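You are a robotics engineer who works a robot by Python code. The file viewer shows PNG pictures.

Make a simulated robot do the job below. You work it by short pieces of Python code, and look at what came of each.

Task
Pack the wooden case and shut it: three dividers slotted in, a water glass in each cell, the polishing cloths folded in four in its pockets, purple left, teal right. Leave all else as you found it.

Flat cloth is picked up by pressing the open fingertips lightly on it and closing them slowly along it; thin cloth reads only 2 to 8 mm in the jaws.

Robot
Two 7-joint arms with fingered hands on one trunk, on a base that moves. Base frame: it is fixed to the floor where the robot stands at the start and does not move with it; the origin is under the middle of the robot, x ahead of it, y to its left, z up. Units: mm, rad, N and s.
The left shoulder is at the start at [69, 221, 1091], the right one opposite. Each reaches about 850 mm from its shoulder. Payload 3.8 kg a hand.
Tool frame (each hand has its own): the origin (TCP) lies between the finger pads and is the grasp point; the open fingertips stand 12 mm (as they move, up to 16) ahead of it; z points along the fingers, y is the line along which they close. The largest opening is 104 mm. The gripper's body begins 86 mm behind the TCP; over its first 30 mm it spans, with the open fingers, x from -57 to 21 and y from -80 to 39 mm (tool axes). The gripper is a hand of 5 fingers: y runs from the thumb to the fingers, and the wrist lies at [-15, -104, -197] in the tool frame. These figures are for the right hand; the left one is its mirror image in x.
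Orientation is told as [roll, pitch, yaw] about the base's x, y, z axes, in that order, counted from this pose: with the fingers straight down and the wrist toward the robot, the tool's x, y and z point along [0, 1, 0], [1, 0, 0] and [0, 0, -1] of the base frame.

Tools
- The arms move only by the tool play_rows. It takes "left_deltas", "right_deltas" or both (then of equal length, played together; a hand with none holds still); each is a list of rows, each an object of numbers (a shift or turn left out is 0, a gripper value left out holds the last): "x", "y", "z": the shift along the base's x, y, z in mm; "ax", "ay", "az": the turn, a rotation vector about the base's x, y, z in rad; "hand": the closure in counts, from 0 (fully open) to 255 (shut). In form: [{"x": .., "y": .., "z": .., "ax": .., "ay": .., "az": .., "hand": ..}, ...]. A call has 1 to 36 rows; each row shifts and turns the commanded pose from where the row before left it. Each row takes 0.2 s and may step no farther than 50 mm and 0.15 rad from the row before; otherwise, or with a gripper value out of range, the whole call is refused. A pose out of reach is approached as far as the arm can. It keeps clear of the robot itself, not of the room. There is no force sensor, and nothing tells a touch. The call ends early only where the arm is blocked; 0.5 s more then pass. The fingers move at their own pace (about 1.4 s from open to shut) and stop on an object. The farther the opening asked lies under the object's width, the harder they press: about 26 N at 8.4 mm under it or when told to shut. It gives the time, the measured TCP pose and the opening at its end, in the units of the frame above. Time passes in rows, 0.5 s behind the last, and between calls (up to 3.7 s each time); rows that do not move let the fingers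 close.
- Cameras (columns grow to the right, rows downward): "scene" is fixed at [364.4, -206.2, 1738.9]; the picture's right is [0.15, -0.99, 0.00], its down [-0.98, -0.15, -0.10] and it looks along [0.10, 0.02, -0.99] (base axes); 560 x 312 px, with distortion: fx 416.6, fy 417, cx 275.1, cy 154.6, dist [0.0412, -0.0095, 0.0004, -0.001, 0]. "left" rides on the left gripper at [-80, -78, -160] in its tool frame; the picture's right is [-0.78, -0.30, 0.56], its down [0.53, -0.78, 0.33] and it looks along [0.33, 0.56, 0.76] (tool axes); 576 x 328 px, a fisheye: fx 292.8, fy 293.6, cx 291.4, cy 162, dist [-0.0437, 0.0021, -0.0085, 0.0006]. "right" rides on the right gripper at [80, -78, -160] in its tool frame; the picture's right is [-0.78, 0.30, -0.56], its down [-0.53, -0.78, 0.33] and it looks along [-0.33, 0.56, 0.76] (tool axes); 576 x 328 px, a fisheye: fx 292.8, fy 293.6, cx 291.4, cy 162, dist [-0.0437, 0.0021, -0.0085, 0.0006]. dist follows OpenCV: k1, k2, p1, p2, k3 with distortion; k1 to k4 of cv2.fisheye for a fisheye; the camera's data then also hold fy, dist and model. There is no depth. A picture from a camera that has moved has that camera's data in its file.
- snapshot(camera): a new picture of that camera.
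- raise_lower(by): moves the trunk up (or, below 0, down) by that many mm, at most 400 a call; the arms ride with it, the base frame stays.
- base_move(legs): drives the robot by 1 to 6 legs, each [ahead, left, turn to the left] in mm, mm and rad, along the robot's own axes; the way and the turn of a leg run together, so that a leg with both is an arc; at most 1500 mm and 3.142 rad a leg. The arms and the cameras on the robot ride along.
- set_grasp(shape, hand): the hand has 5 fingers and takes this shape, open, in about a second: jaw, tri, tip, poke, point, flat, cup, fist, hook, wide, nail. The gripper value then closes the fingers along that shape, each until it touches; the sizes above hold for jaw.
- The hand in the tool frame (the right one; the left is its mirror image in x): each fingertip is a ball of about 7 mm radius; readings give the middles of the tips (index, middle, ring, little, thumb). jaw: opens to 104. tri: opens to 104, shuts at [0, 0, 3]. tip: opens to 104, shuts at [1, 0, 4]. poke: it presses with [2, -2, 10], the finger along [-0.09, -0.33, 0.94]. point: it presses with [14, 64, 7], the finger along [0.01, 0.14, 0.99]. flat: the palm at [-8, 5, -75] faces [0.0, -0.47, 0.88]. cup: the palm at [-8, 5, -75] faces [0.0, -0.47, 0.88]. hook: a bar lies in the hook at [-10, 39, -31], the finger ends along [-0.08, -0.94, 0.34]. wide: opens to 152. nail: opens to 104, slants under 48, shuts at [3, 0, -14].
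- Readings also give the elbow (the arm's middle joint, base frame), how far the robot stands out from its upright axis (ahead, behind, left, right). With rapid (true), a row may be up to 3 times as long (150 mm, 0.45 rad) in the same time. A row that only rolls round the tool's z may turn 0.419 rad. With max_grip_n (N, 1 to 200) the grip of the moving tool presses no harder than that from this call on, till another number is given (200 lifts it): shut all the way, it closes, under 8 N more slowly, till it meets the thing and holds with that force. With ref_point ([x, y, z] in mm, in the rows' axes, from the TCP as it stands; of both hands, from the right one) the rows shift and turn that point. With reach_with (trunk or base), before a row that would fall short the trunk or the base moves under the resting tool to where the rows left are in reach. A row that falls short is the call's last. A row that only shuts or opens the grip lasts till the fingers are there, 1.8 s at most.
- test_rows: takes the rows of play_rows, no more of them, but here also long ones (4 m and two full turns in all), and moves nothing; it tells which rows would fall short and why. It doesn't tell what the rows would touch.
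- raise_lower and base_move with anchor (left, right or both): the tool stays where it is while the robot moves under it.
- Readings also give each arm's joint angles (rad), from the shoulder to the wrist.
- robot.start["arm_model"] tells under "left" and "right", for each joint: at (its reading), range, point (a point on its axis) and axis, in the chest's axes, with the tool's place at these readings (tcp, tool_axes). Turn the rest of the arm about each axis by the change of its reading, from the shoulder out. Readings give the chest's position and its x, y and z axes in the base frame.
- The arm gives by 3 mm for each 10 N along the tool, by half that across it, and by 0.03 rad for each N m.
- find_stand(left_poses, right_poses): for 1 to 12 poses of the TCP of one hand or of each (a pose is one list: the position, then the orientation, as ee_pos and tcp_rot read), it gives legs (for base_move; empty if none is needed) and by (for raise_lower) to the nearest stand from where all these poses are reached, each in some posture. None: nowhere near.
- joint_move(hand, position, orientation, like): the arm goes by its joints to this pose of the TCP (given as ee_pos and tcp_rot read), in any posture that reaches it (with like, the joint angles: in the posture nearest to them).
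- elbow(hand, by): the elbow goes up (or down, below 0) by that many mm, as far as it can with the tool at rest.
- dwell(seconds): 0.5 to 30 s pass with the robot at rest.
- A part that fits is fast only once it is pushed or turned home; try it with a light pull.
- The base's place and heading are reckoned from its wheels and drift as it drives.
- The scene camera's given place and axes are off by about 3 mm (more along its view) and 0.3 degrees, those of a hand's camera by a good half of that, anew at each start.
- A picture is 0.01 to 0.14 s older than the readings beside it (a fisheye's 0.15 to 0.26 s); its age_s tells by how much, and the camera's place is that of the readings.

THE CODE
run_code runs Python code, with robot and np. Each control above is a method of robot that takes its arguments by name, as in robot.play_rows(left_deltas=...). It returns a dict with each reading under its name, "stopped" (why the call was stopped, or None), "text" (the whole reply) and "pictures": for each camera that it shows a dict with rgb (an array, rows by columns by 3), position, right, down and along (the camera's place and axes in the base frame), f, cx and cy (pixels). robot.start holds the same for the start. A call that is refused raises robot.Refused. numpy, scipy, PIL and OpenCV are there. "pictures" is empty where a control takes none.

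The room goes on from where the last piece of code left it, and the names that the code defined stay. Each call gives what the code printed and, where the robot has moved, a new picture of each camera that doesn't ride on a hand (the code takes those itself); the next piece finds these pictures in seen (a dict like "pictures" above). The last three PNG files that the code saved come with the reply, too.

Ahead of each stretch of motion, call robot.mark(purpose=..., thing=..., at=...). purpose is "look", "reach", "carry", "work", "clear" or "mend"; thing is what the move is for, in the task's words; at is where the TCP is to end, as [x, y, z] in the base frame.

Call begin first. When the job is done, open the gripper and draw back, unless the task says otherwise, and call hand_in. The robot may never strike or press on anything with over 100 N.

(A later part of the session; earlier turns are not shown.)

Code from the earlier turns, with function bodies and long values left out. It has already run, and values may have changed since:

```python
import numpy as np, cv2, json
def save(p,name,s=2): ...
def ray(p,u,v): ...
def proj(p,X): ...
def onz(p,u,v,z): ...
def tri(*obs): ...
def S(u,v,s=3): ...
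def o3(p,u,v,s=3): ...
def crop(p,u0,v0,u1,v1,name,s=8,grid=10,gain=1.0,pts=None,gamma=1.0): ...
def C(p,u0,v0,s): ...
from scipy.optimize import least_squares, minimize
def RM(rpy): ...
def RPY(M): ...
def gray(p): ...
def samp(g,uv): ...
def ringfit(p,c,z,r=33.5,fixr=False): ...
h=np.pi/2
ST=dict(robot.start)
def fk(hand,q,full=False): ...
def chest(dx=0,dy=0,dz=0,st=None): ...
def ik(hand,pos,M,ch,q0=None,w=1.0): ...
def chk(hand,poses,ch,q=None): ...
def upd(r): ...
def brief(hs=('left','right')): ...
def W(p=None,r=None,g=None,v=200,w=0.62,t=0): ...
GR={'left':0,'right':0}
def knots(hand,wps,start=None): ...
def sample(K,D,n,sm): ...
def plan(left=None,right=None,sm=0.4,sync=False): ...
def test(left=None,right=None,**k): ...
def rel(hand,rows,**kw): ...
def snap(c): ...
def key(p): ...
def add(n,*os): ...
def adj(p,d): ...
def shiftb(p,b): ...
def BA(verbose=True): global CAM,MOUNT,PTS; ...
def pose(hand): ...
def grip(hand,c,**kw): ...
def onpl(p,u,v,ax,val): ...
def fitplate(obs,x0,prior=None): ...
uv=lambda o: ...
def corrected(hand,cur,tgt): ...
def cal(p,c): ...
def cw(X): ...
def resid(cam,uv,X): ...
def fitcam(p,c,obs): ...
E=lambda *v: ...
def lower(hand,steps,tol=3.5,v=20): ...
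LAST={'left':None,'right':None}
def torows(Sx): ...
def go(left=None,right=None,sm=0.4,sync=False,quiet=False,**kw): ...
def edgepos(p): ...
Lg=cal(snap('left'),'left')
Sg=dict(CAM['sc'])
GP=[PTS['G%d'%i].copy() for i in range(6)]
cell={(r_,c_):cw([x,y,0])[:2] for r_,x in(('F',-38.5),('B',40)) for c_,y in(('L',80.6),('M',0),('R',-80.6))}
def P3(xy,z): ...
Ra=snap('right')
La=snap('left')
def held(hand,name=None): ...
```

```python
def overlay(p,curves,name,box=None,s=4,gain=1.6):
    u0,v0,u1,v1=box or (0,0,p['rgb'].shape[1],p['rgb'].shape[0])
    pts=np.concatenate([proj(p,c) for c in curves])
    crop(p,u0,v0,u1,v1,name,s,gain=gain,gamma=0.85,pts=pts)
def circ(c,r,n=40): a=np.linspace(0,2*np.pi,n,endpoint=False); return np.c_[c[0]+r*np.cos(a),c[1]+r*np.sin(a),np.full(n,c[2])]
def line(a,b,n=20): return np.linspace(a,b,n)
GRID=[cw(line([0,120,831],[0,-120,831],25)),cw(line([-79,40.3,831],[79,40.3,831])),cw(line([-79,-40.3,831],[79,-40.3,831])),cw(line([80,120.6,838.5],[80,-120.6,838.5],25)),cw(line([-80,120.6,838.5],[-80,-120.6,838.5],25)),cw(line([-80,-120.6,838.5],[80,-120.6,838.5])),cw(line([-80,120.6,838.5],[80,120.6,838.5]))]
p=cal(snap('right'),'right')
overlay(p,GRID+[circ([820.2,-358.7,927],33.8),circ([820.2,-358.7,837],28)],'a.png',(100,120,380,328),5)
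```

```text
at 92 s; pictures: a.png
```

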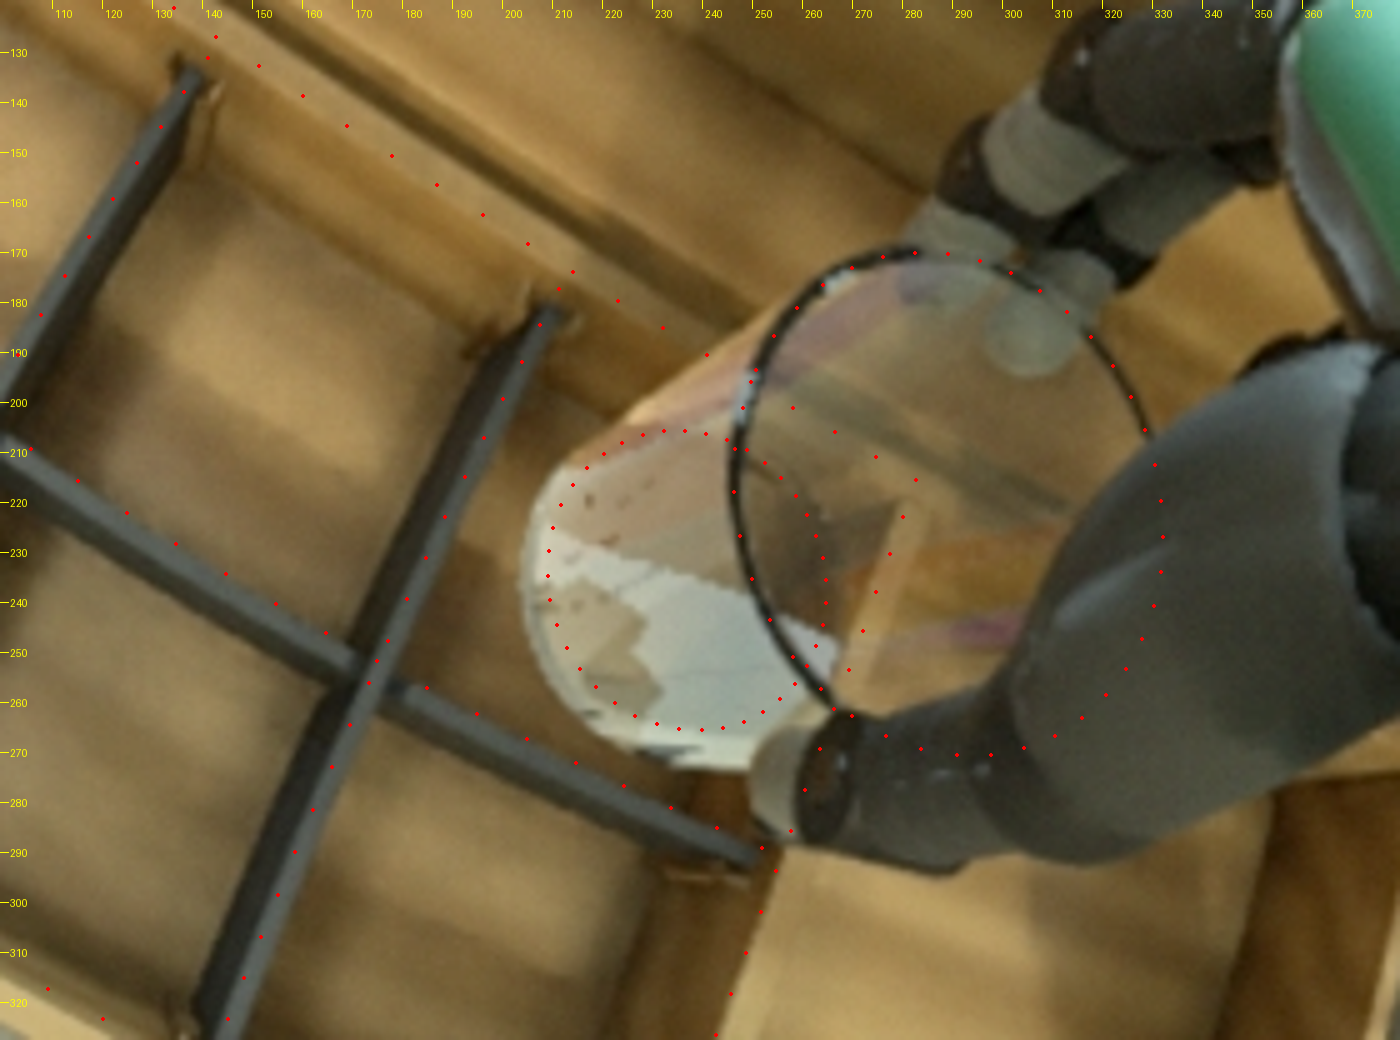

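```python
p,M=LAST['right']; LAST['right']=(p+[1.5,0,1.5],M)
p,M=pose('right'); print(p)
go(right=[W(p+[0,3.3,-3],v=25),W([p[0],p[1]+3.3,873],v=50)])
lower('right',[5],v=15)
Rb=snap('right'); save(Rb,'a.png',2); held('right')
```

```text
[ 822.03426213 -354.06204435  919.82      ]
right [823.6, -350.7, 874.4] [-0.004, 0.004, 0.003] w 62.8 q [1.32, 0.43, -1.02, 1.55, 0.62, -1.48, 0.87] el [507.1, -605.7, 983.1]
t 93.5 stopped None chest [217.7, -283.6, 1099.5]
[824.2, -350.5, 870.0] [-0.002, 0.004, 0.005] lag 2.0 None
right rim at fixed z [ 824.7 -348.    31.4] -3.2 by radius [ 830.8 -354.   868. ] tcp [ 824.2 -350.5  870. ]
at 94 s; pictures: scene, a.png
```

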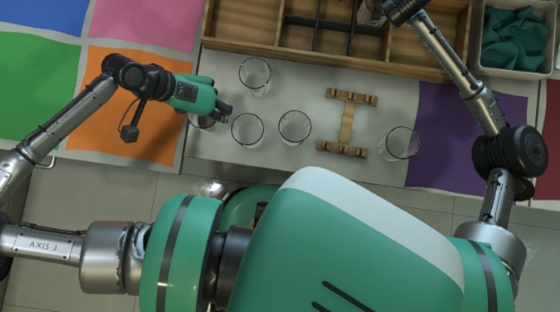

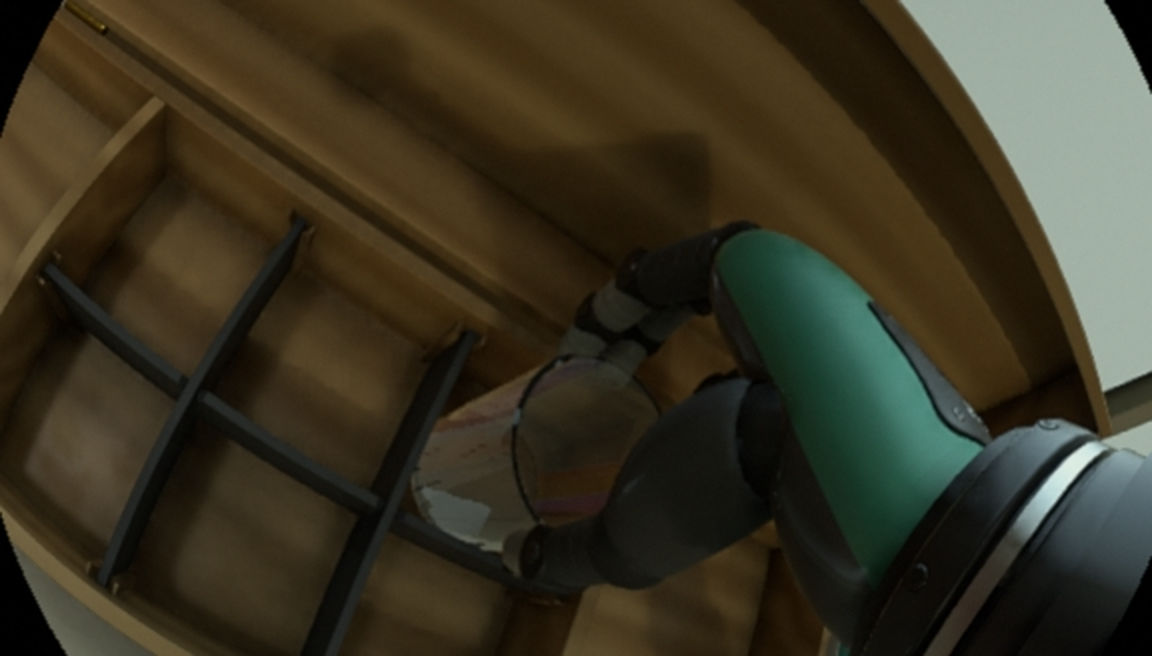

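```python
print(ST['right_fingertips'])
p=cal(snap('right'),'right')
def rimfit(p,pts,c0,r=33.8):
    def f(x):
        return [np.hypot(*(onz(p,u,v,x[2])[:2]-x[:2]))-r for u,v in pts]
    o=least_squares(f,c0); return o.x.round(1),np.abs(o.fun).max().round(1)
x,f=ringfit(p,[821,-360],877); print(x,f)
overlay(p,GRID+[circ([x[0],x[1],877],x[2]),circ([821,-355,786],30)],'a.png',(160,120,380,328),6)
```

```text
[[7.1, 28.8, 3.7], [-7.8, 32.2, 4.5], [-25.1, -4.3, -65.5], [-37.3, -4.5, -70.3], [-1.4, -43.7, 3.5]]
[ 818.3 -358.8   32.2] -8.4
at 94 s; pictures: a.png
```

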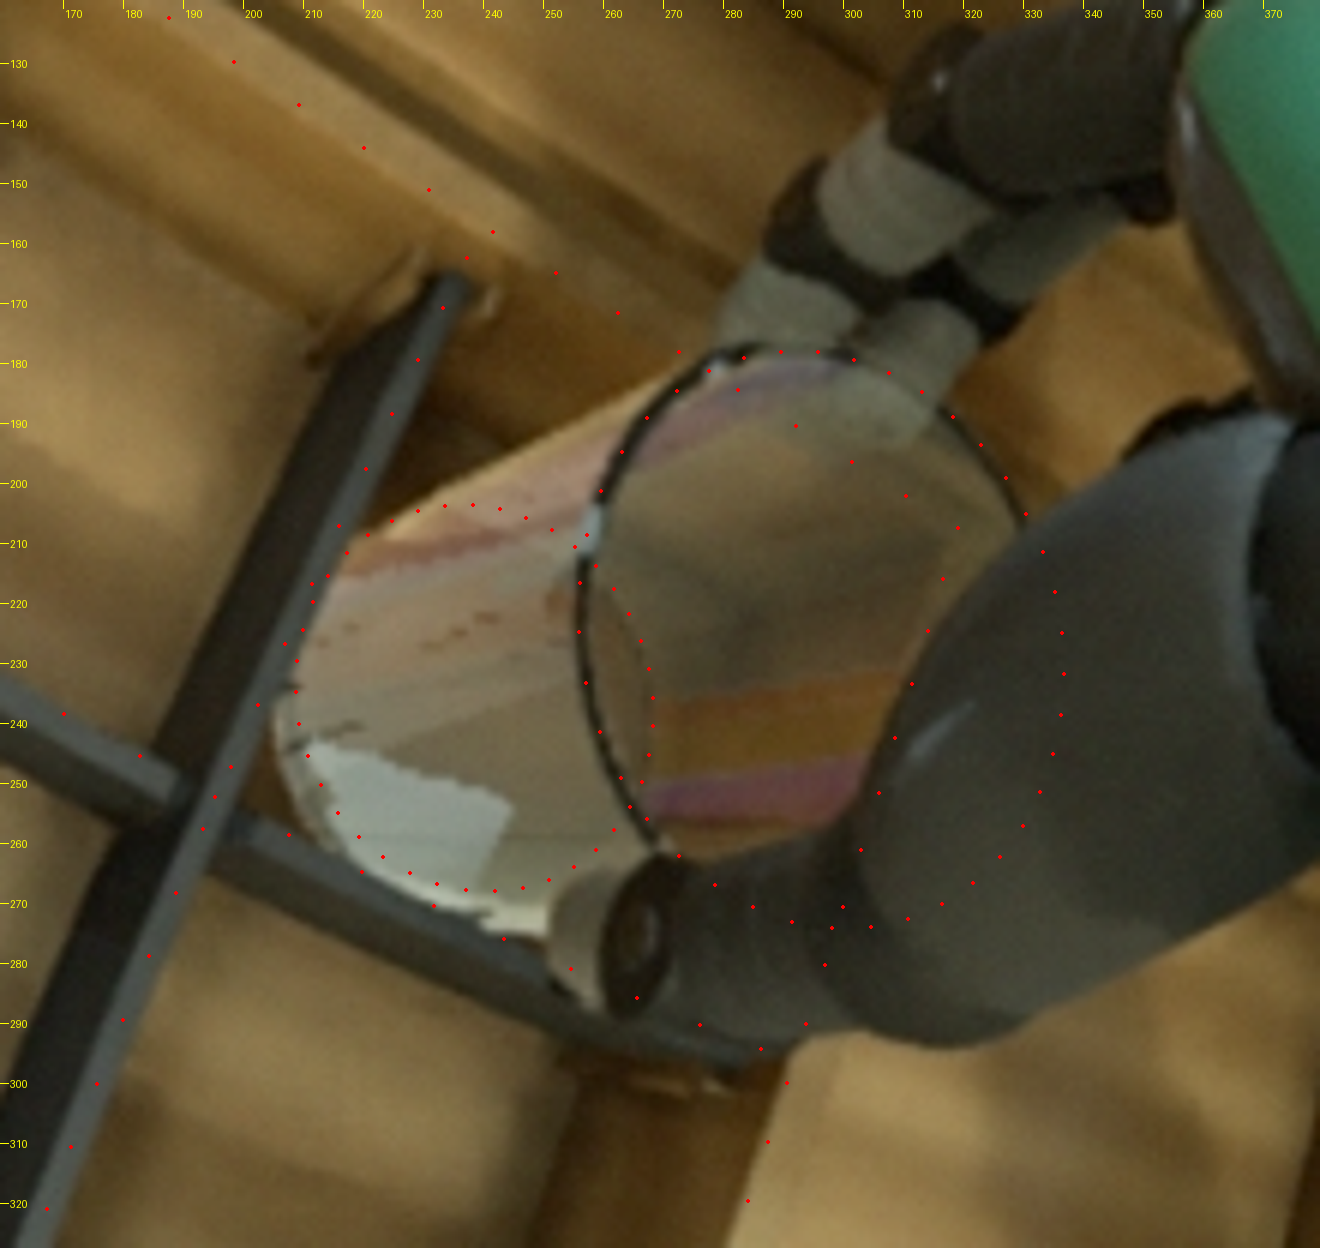

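```python
robot.mark(purpose='clear',thing='water glass',at=[824,-350,900])
rel('right',[{'hand':60},{},{},{}])
p=cal(snap('right'),'right'); x,f=ringfit(p,[821,-356],876.2); print(x,f)
overlay(p,GRID+[circ([x[0],x[1],876.2],x[2])],'a.png',(160,120,380,328),5)
pl_=cal(snap('left'),'left'); x,f=ringfit(pl_,GP[0],865.2); print(x,f,ST['left_fingertips'],ST['left_width'],ST['left_ee_pos'])
overlay(pl_,[circ([x[0],x[1],865.2],x[2])],'b.png',(200,100,420,328),5)
```

```text
right [821.8, -349.4, 868.9] [-0.004, 0.004, 0.005] w 78.4 q [1.31, 0.43, -1.02, 1.55, 0.62, -1.47, 0.87] el [509.9, -602.9, 981.5]
t 96.1 stopped None chest [217.4, -283.5, 1099.5]
[ 813.8 -356.9   33.7] -13.5
[524.4 -19.3  34. ] -20.8 [[-7.7, 44.5, 6.7], [8.8, 34.9, 4.2], [25.4, -4.2, -65.7], [37.0, -5.1, -71.5], [-0.2, -40.5, 2.5]] 70.6 [523.8, -20.8, 853.7]
at 96 s; pictures: scene, a.png, b.png
```

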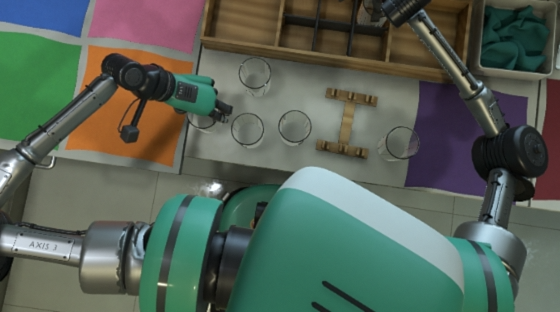

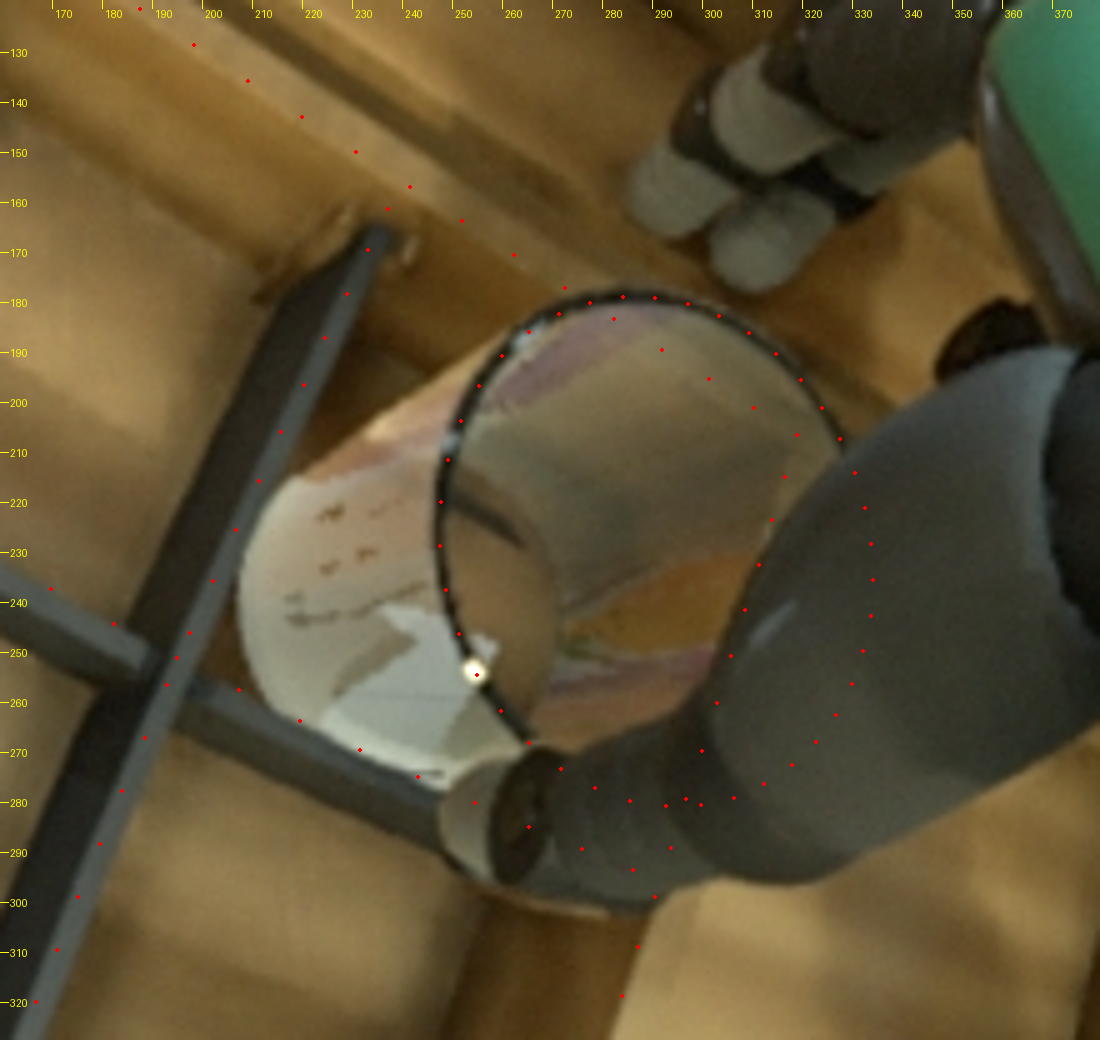

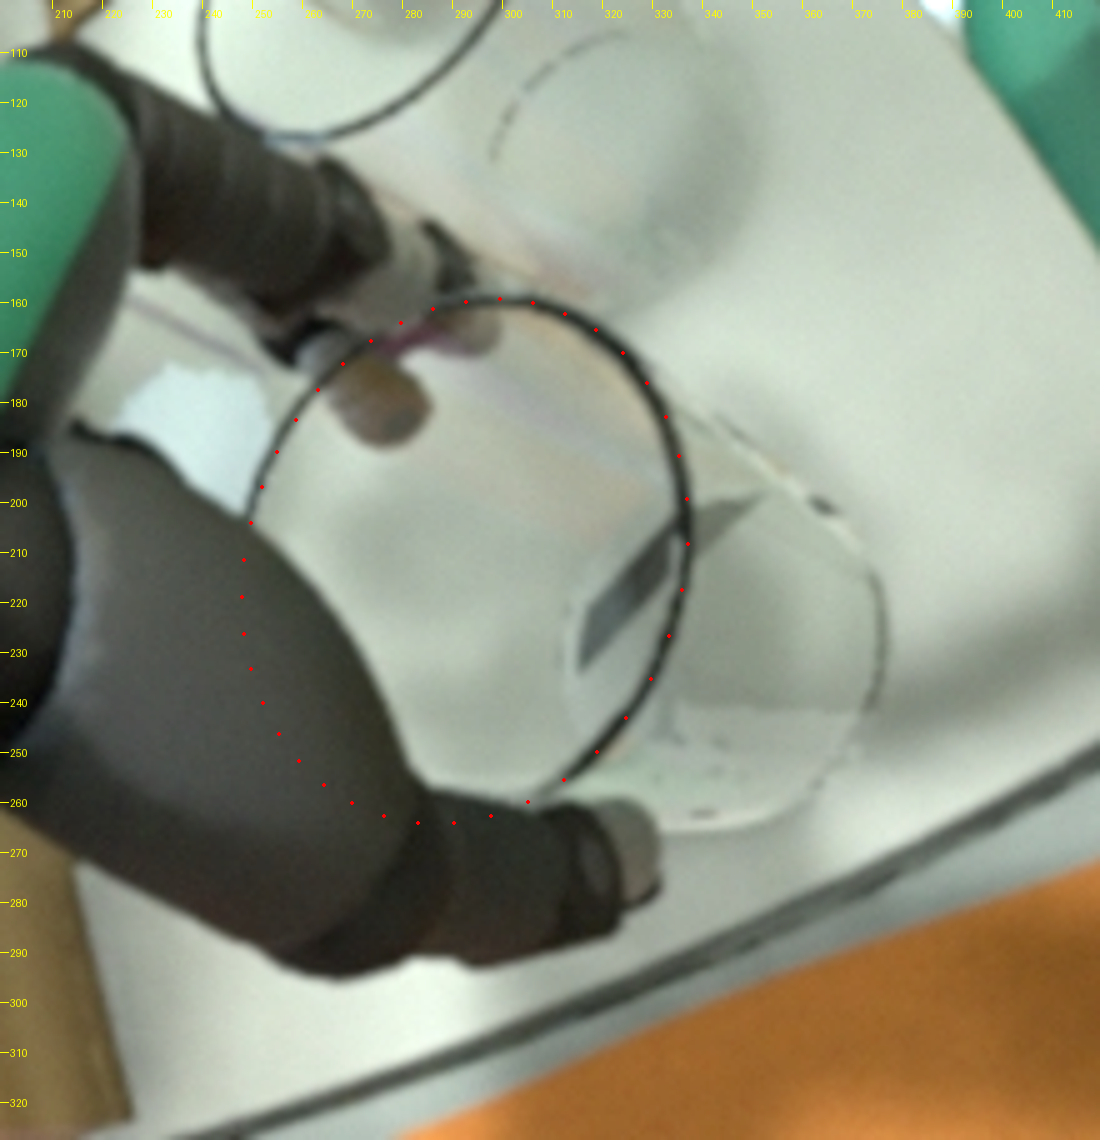

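```python
Sg['rgb']=snap('scene')['rgb']; print([ringfit(Sg,GP[i],865.2) for i in (1,2,3,5)])
robot.mark(purpose='carry',thing='water glass',at=P3(cell['B','M'],865).round().tolist())
LAST['right']=None
go(left=[W(P3([524.3,-19],880),v=40),W(t=0.2)],right=[W([821,-352,905],v=60)])
print(ST['left_fingertips'])
held('left','a.png')
```

```text
[(array([ 624.9, -115.9,   33.8]), np.float64(-28.1)), (array([ 502.3, -119.1,   33.6]), np.float64(-36.6)), (array([ 523. , -218. ,   33.7]), np.float64(-37.7)), (array([ 521.8, -446.4,   33.6]), np.float64(-24.7))]
left [524.5, -18.4, 879.4] [0.002, -0.001, -1.568] w 70.6 q [0.98, 1.76, -0.88, 2.26, 2.22, -1.11, -1.21] el [248.6, 228.9, 1128.0]
right [821.3, -352.8, 903.4] [-0.004, 0.004, 0.005] w 77.1 q [1.36, 0.42, -0.98, 1.56, 0.65, -1.53, 0.85] el [513.4, -601.4, 993.9]
t 98.2 stopped None chest [217.6, -283.4, 1099.5]
[[-7.7, 44.5, 6.7], [8.8, 34.9, 4.2], [25.4, -4.2, -65.7], [37.0, -5.1, -71.5], [-0.2, -40.5, 2.5]]
left rim at fixed z [524.2 -19.7  33.5] -22.1 by radius [524.9 -20.4 887.6] tcp [524.5 -18.4 879.4]
at 98 s; pictures: scene, a.png
```

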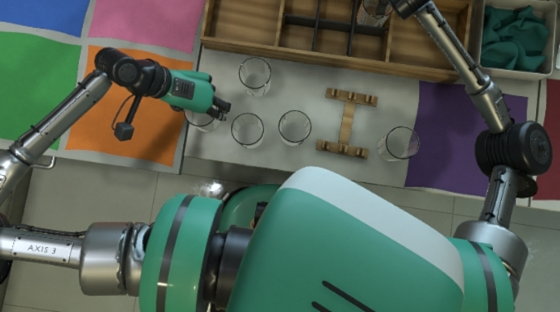

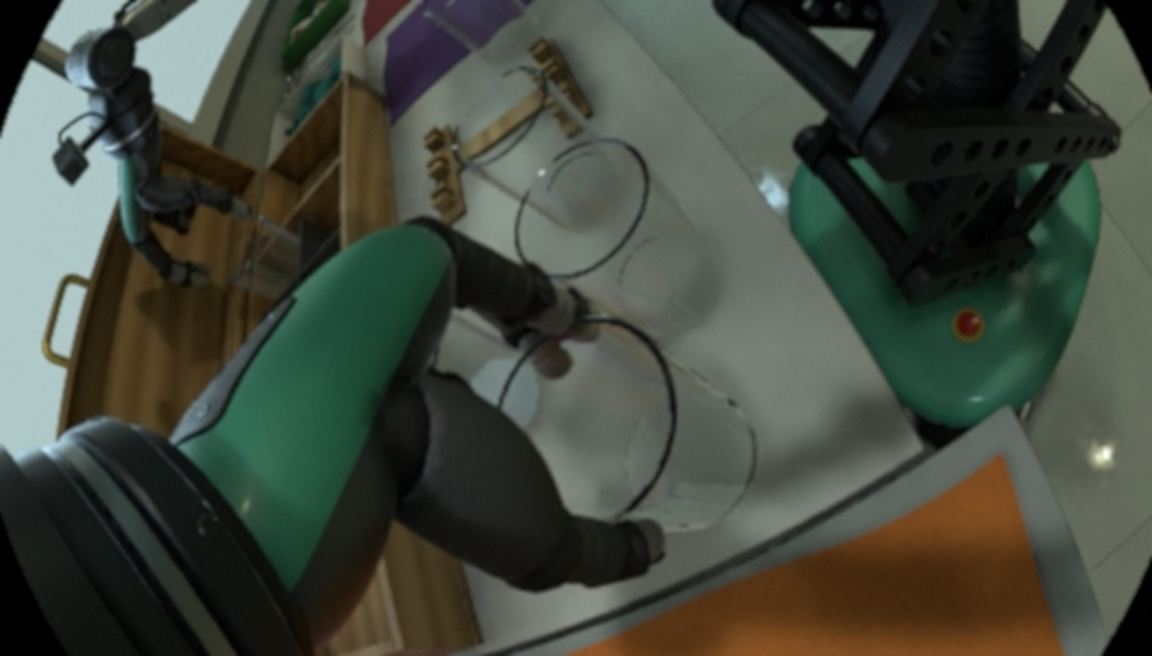

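```python
go(left=[W(P3([527,-21],957),v=130),W(P3([650,-150],957),[0,0,-0.75]),W(P3(cell['F','M']+[0,12],932),[0,0,-0.1]),W(P3(cell['B','M'],922),[0,0,0],v=120),W(P3(cell['B','M'],916),v=50),W(t=0.2)],
   right=[W([760,-375,915],[0,0,0.3],g=20),W(P3(GP[5],902),[0,0,h]),W(P3(GP[5],855.5),v=80),W(t=0.2)])
print(ST['left_fingertips'],ST['right_fingertips'])
held('left')
p=cal(snap('left'),'left'); t=np.array(ST['left_ee_pos']); x,f=ringfit(p,t,t[2]+10); print(x,f)
overlay(p,GRID+[circ([x[0],x[1],t[2]+10],x[2]),circ([x[0],x[1],t[2]-80],31)],'a.png',(200,120,480,328),5)
pr=cal(snap('right'),'right'); print(ringfit(pr,GP[5],865.2))
```

```text
left [819.0, -273.7, 918.5] [0.0, 0.005, -0.002] w 70.5 q [1.5, 0.32, -1.13, 1.48, 0.71, -1.53, 0.98] el [535.9, 3.4, 1025.2]
right [521.6, -446.4, 855.6] [0.004, 0.003, 1.56] w 95.7 q [0.73, 1.39, -0.63, 2.38, 1.82, -1.12, -0.75] el [308.7, -789.6, 1043.9]
t 103.6 stopped None chest [217.8, -283.7, 1099.2]
[[-7.7, 44.5, 6.7], [8.8, 34.9, 4.2], [25.4, -4.2, -65.7], [37.0, -5.1, -71.5], [-0.2, -40.5, 2.5]] [[7.6, 54.9, 3.8], [-8.7, 54.9, 4.4], [-24.9, -6.8, -56.3], [-36.7, -8.2, -62.4], [-0.2, -55.4, 2.9]]
left rim at fixed z [ 820.5 -272.    34.2] -13.3 by radius [ 819.6 -272.9  929.8] tcp [ 819.  -273.7  918.5]
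[ 820.4 -272.4   34.1] -13.2
(array([ 525.1, -442.9,   34.1]), np.float64(-25.1))
at 104 s; pictures: scene, a.png
```

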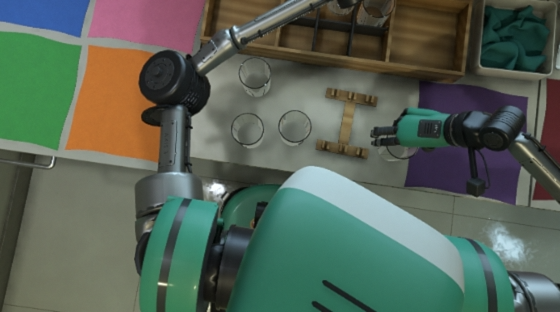

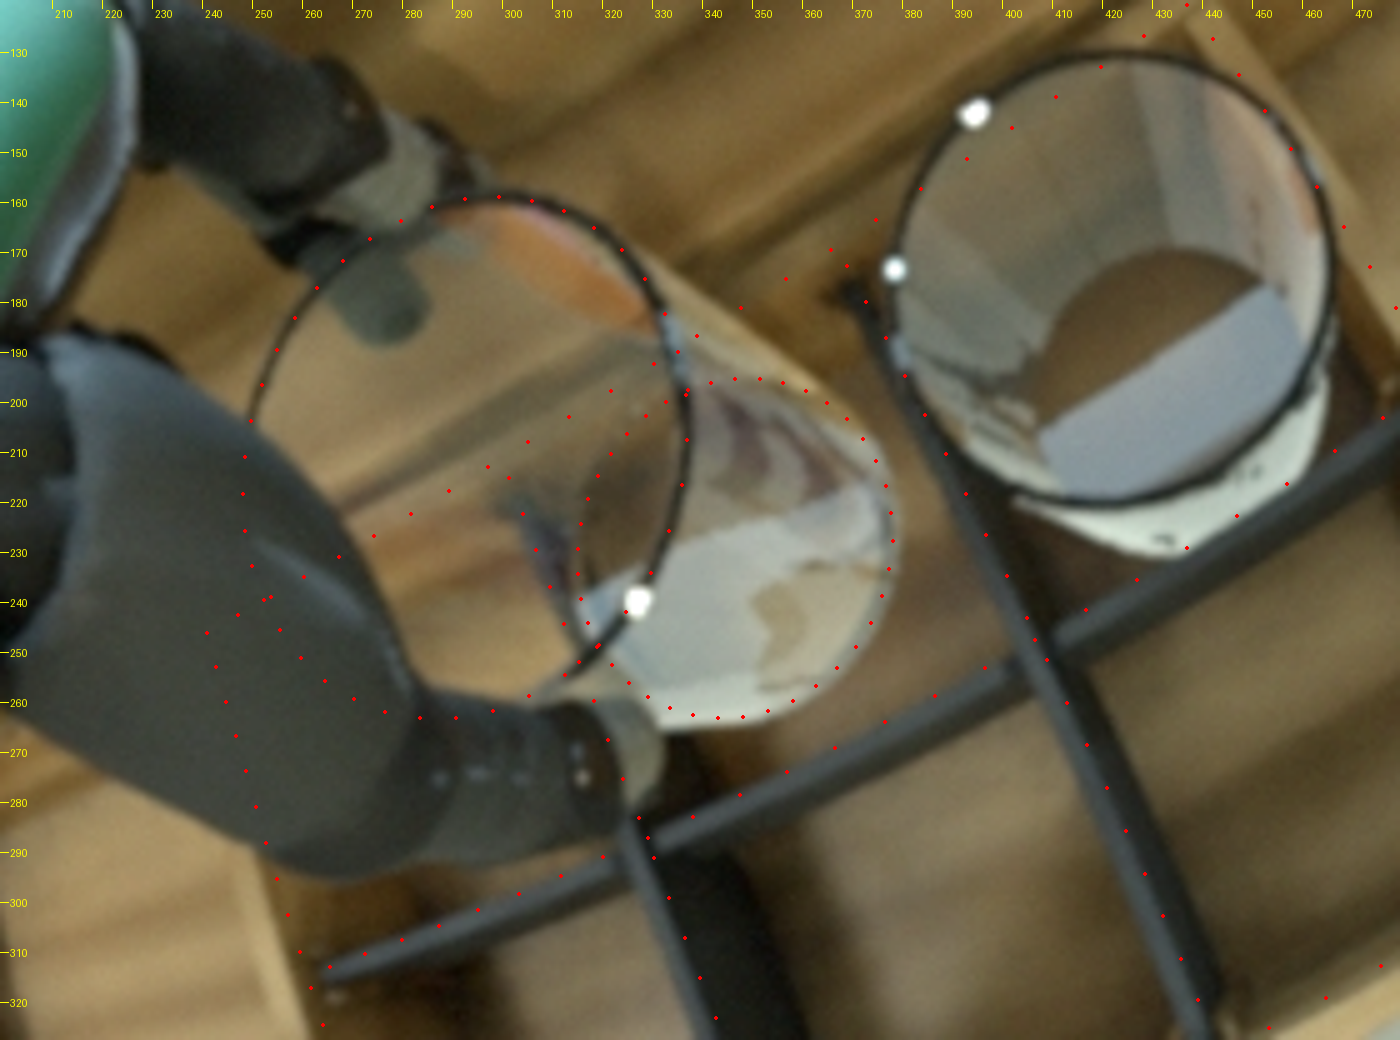

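```python
p,M=pose('left'); pr_,Mr=pose('right')
go(left=[W(p+[-0.5,0,-3],v=25),W([p[0]-0.5,p[1],869],v=55)],right=[W([523.7,-445.5,855.5],v=10)])
lower('left',[5],v=15)
robot.mark(purpose='clear',thing='water glass',at=[819,-274,905])
rel('left',[{'hand':55},{},{},{}])
p=cal(snap('left'),'left'); x,f=ringfit(p,cell['B','M'],876.2); print(x,f,ringfit(p,[816,-357],876.2))
overlay(p,GRID+[circ([x[0],x[1],876.2],x[2])],'a.png',(200,120,480,328),4); print(ST['left_fingertips'])
```

```text
left [818.8, -274.5, 868.3] [0.0, 0.005, -0.002] w 70.4 q [1.42, 0.32, -1.17, 1.48, 0.65, -1.46, 1.0] el [525.8, 4.2, 1000.6]
right [524.7, -445.9, 854.4] [0.004, 0.003, 1.56] w 95.7 q [0.74, 1.38, -0.63, 2.37, 1.81, -1.13, -0.75] el [308.1, -790.9, 1041.5]
t 105.2 stopped None chest [217.7, -283.7, 1099.2]
[818.4, -273.5, 863.7] [0.0, 0.005, -0.002] lag -0.3 None
left [818.6, -273.6, 863.4] [0.0, 0.003, -0.002] w 79.8 q [1.41, 0.33, -1.17, 1.48, 0.64, -1.45, 1.01] el [528.9, 6.8, 999.7]
t 107.8 stopped None chest [217.5, -283.7, 1099.2]
[ 814.4 -276.6   33.4] -16.8 (array([ 812.4, -355.6,   33.3]), np.float64(-26.8))
[[-8.6, 44.8, 6.8], [7.8, 41.6, 3.5], [25.4, -4.2, -65.7], [37.0, -5.1, -71.5], [0.7, -45.5, 2.9]]
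at 108 s; pictures: scene, a.png
```

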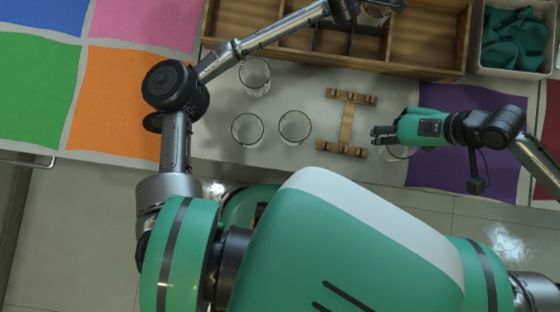

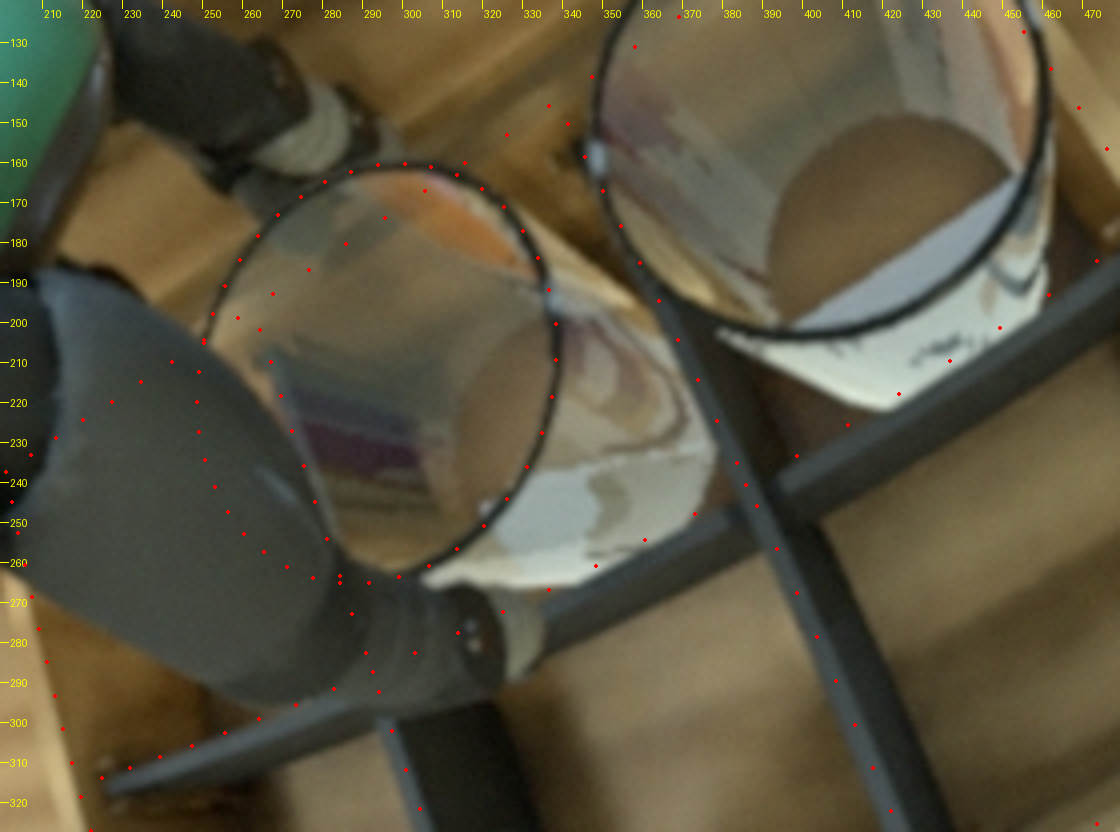

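```python
robot.mark(purpose='reach',thing='water glass',at=P3(GP[1],855.5).round().tolist())
LAST['left']=None
go(left=[W([818,-273,905],v=80),W([760,-225,915],[0,0,-0.3],g=20),W(P3([625.3,-115.7],902),[0,0,-1.0]),W(P3([625.3,-115.7],855.5),v=80),W(t=0.2)])
grip('right',255,max_grip_n=9)
robot.mark(purpose='carry',thing='water glass',at=P3(cell['F','R'],866).round().tolist())
go(right=[W(P3([524,-445.5],885),v=80),W(P3([535,-440],928),v=130),W(P3(cell['F','R']+[-15,-6],926),[0,0,h/2]),W(P3(cell['F','R']+[1,0],918),v=60),W(t=0.2)])
print(ST['right_fingertips'],ST['left_fingertips'])
held('right')
p=cal(snap('right'),'right'); t=np.array(ST['right_ee_pos']); x,f=ringfit(p,t,t[2]+10); print(x,f)
overlay(p,GRID+[circ([x[0],x[1],t[2]+10],x[2]),circ([x[0],x[1],t[2]-80],31)],'a.png',(120,100,400,328),5)
print('left sees',ringfit(cal(snap('left'),'left'),GP[1],865.2),ST['left_ee_pos'])
```

```text
left [624.4, -117.9, 855.9] [-0.003, -0.002, -0.999] w 96.2 q [1.04, 1.29, -0.9, 2.23, 1.48, -1.0, -0.15] el [345.2, 211.1, 1033.5]
t 111.4 stopped None chest [216.5, -282.4, 1098.0]
right [524.6, -446.0, 855.3] [0.004, 0.003, 1.56] w 61.7 q [0.78, 1.39, -0.68, 2.37, 1.82, -1.12, -0.75] el [312.4, -791.4, 1040.4]
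t 113.2 stopped None chest [216.6, -282.5, 1098.0]
[[8.6, 38.1, 4.1], [-8.4, 36.7, 3.8], [-25.7, -7.0, -56.5], [-36.5, -7.2, -64.5], [0.3, -38.5, 2.7]]
right [742.2, -355.8, 916.6] [0.001, 0.0, 0.784] w 60.4 q [1.29, 0.68, -0.9, 1.81, 1.16, -1.34, 0.15] el [477.7, -668.4, 993.6]
t 116.6 stopped None chest [216.8, -282.4, 1097.9]
[[7.9, 38.3, 4.3], [-8.4, 36.7, 3.8], [-24.5, -4.3, -65.8], [-36.9, -4.6, -70.3], [0.0, -38.6, 3.1]] [[-9.0, 54.9, 3.9], [8.2, 54.3, 4.3], [24.6, -7.6, -55.3], [36.6, -8.1, -62.0], [0.1, -56.6, 3.1]]
right rim at fixed z [ 743.9 -353.6   34.5] -19.1 by radius [ 741.6 -353.6  929.2] tcp [ 742.2 -355.8  916.6]
[ 743.5 -353.6   34.5] -19.1
left sees (array([ 625.6, -115.1,   34.2]), np.float64(-18.1)) [624.6, -118.0, 855.9]
at 117 s; pictures: scene, a.png
```

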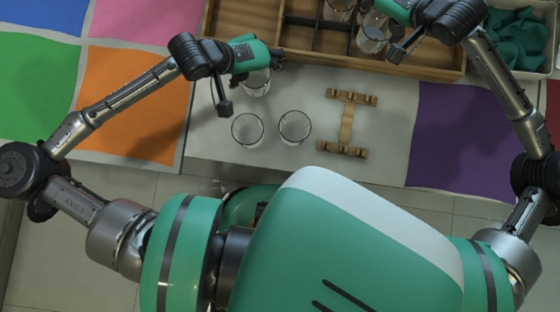

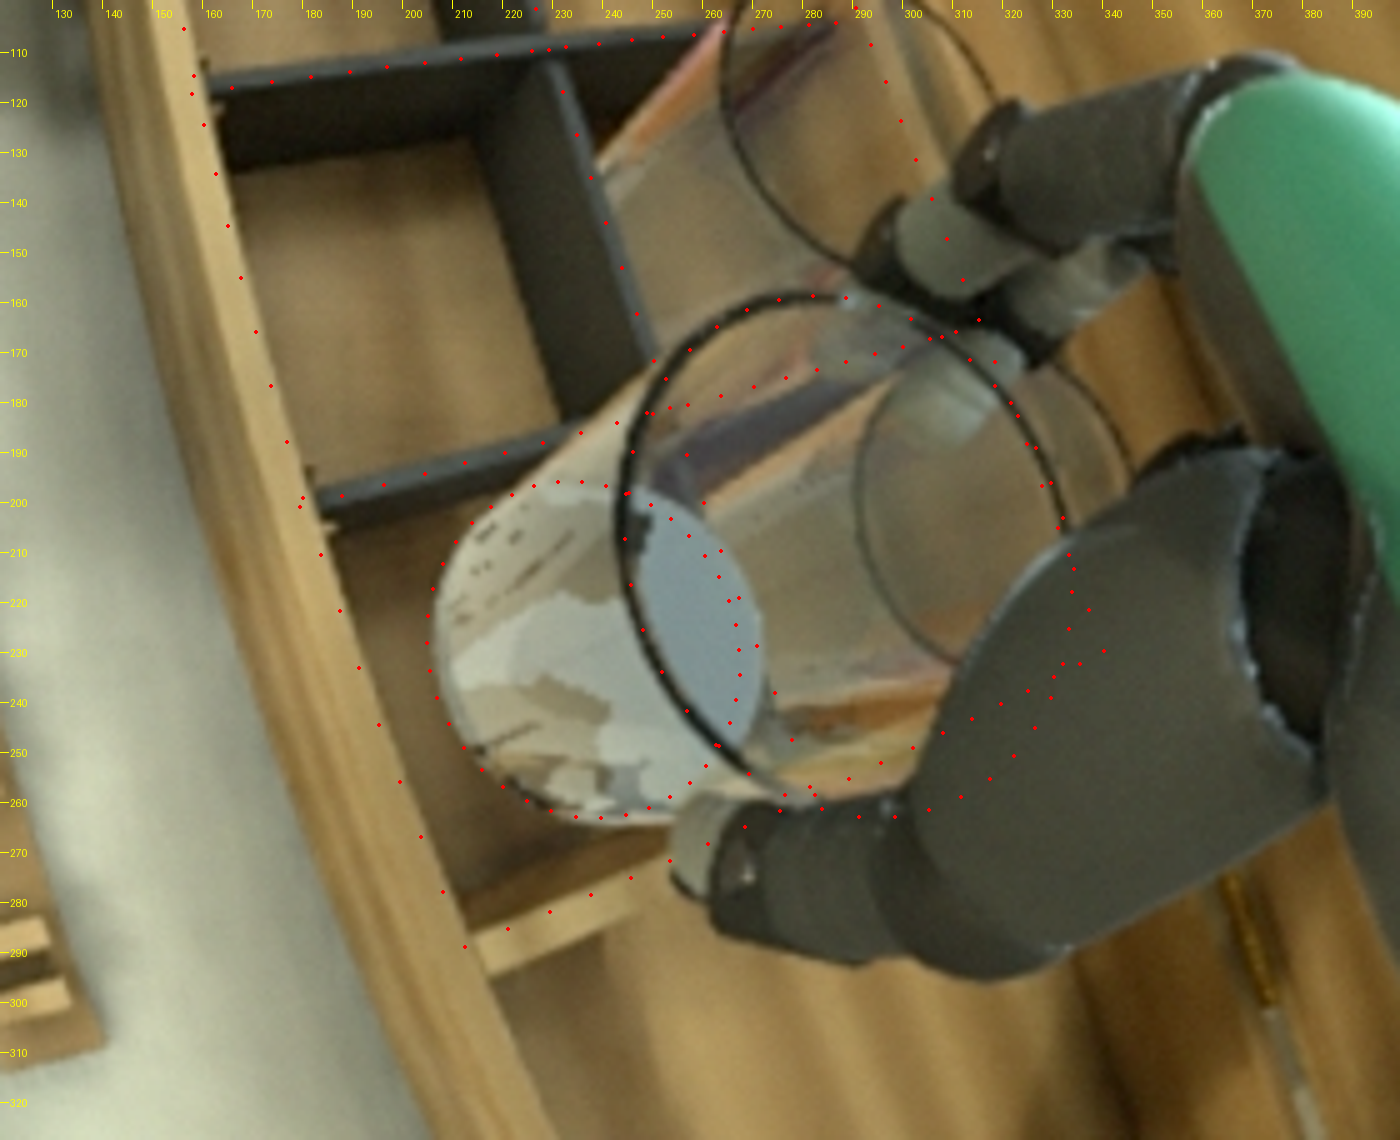

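```python
p,M=pose('right')
go(right=[W(p+[0,0,-3],v=25),W([p[0],p[1],870],v=55)],left=[W(P3([625.3,-115.9],855.5),v=10)])
lower('right',[5],v=15)
robot.mark(purpose='clear',thing='water glass',at=[742,-355,905])
rel('right',[{'hand':70},{},{}])
p=cal(snap('right'),'right'); x,f=ringfit(p,cell['F','R'],876.2); print(x,f,ringfit(p,[816,-357],876.2),ringfit(p,[817,-276],876.2))
overlay(p,GRID+[circ([x[0],x[1],876.2],x[2])],'a.png',(120,60,400,328),4); print(ST['right_fingertips'])
```

```text
left [623.9, -116.2, 855.1] [-0.003, -0.002, -0.999] w 96.2 q [1.04, 1.29, -0.9, 2.22, 1.49, -1.0, -0.16] el [345.2, 211.1, 1033.5]
right [742.6, -353.9, 868.9] [0.001, 0.0, 0.784] w 60.4 q [1.2, 0.69, -0.93, 1.81, 1.1, -1.25, 0.13] el [460.1, -672.8, 976.5]
t 118.4 stopped None chest [216.8, -282.4, 1097.9]
[742.2, -355.5, 863.2] [0.001, 0.0, 0.784] lag -1.8 None
right [742.2, -355.3, 863.7] [0.001, 0.0, 0.784] w 76.3 q [1.19, 0.69, -0.94, 1.81, 1.1, -1.24, 0.13] el [464.4, -672.6, 971.8]
t 121.1 stopped None chest [216.7, -282.3, 1097.9]
[ 741.2 -354.4   34. ] -19.2 (array([ 816.2, -354.6,   33.5]), np.float64(-4.0)) (array([ 817.9, -275.6,   34.3]), np.float64(-13.3))
[[8.0, 43.7, 4.5], [-8.0, 45.4, 3.9], [-24.2, -7.9, -56.2], [-36.4, -8.0, -63.1], [0.2, -46.3, 2.8]]
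at 121 s; pictures: scene, a.png
```

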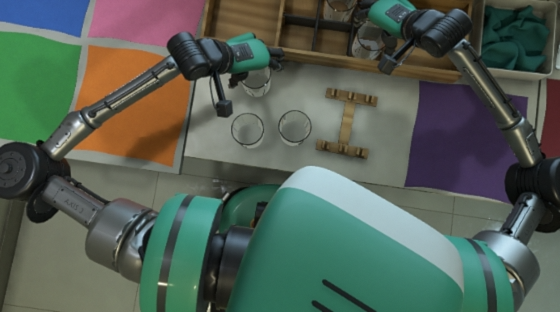

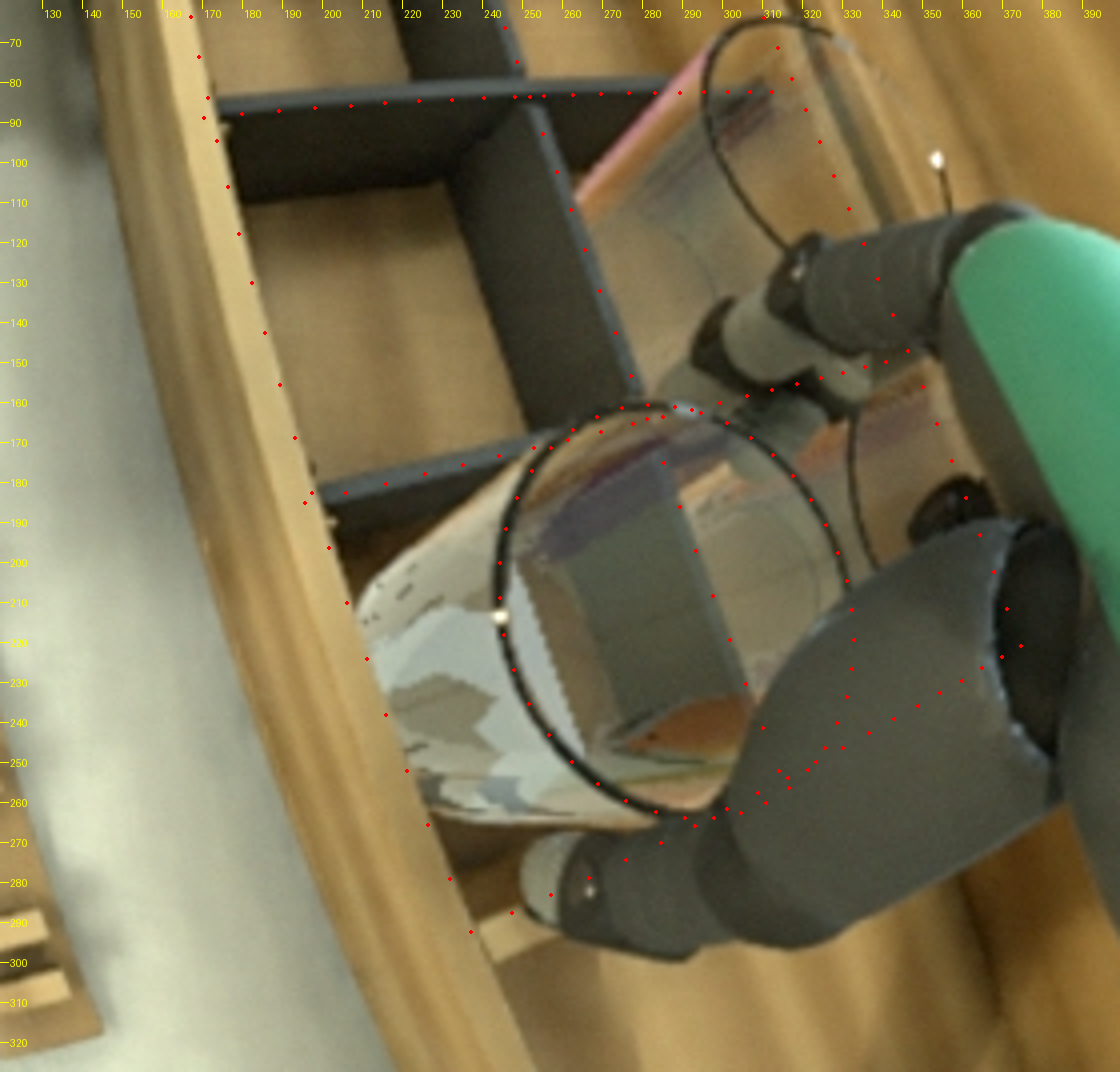

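```python
LAST['right']=None
wr=[W([742,-355,905],v=80),W([570,-335,908],[0,0,0.95],g=20),W(t=0.6),W(P3([524.3,-218],902),v=150),W(P3([524.3,-218],855.5),v=80),W(t=0.2)]
test(right=wr)
grip('left',255,max_grip_n=9)
robot.mark(purpose='carry',thing='water glass',at=P3(cell['B','L'],866).round().tolist())
go(left=[W(P3([625.3,-116],885),v=80),W(P3([632,-120],928),v=130),W(P3(cell['F','L']+[0,5],926),[0,0,-0.1]),W(P3(cell['B','L'],922),[0,0,0],v=120),W(P3(cell['B','L'],917),v=50),W(t=0.2)],right=wr)
print(ST['left_fingertips'],ST['right_fingertips'])
held('left')
p=cal(snap('left'),'left'); t=np.array(ST['left_ee_pos']); x,f=ringfit(p,t,t[2]+10); print(x,f)
overlay(p,GRID+[circ([x[0],x[1],t[2]+10],x[2]),circ([x[0],x[1],t[2]-80],31)],'a.png',(200,120,480,328),5)
print('right sees',ringfit(cal(snap('right'),'right'),GP[3],865.2))
```

```text
every row is in reach
right fingertips at the last pose, as now bent (base frame): [[543.0, -177.0, 853.0], [557.0, -186.0, 853.0], [541.0, -238.0, 913.0], [550.0, -246.0, 920.0], [498.0, -255.0, 854.0]]
left [623.6, -116.2, 854.9] [-0.003, -0.002, -0.999] w 60.8 q [1.04, 1.29, -0.9, 2.22, 1.49, -1.0, -0.16] el [345.2, 211.1, 1033.5]
t 123.0 stopped None chest [216.7, -282.3, 1097.8]
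[[-8.9, 38.8, 4.1], [9.0, 37.6, 3.9], [25.4, -6.8, -58.4], [35.9, -8.6, -64.2], [-0.7, -37.9, 2.9]]
left [818.4, -192.6, 916.9] [0.005, -0.001, 0.002] w 60.8 q [1.46, 0.54, -1.1, 1.61, 0.78, -1.49, 0.91] el [511.7, 66.4, 1020.2]
right [521.9, -219.0, 858.6] [-0.001, -0.002, 0.947] w 96.8 q [1.16, 0.5, -1.22, 2.36, 0.77, -1.45, 0.67] el [478.9, -621.1, 941.2]
t 127.4 stopped None chest [216.6, -282.3, 1098.4]
[[-8.9, 38.8, 4.1], [9.0, 37.6, 3.9], [25.2, -4.7, -66.6], [36.2, -6.3, -70.5], [0.2, -37.9, 3.1]] [[9.0, 54.8, 5.2], [-8.2, 55.0, 3.8], [-25.8, -7.2, -54.5], [-36.1, -8.8, -61.8], [0.2, -55.9, 2.7]]
left rim at fixed z [ 821.1 -191.8   34.1] -14.1 by radius [ 820.4 -192.5  927.7] tcp [ 818.4 -192.6  916.9]
[ 820.9 -192.    34. ] -13.6
right sees (array([ 523.3, -216.7,   33.8]), np.float64(-28.9))
at 127 s; pictures: scene, a.png
```

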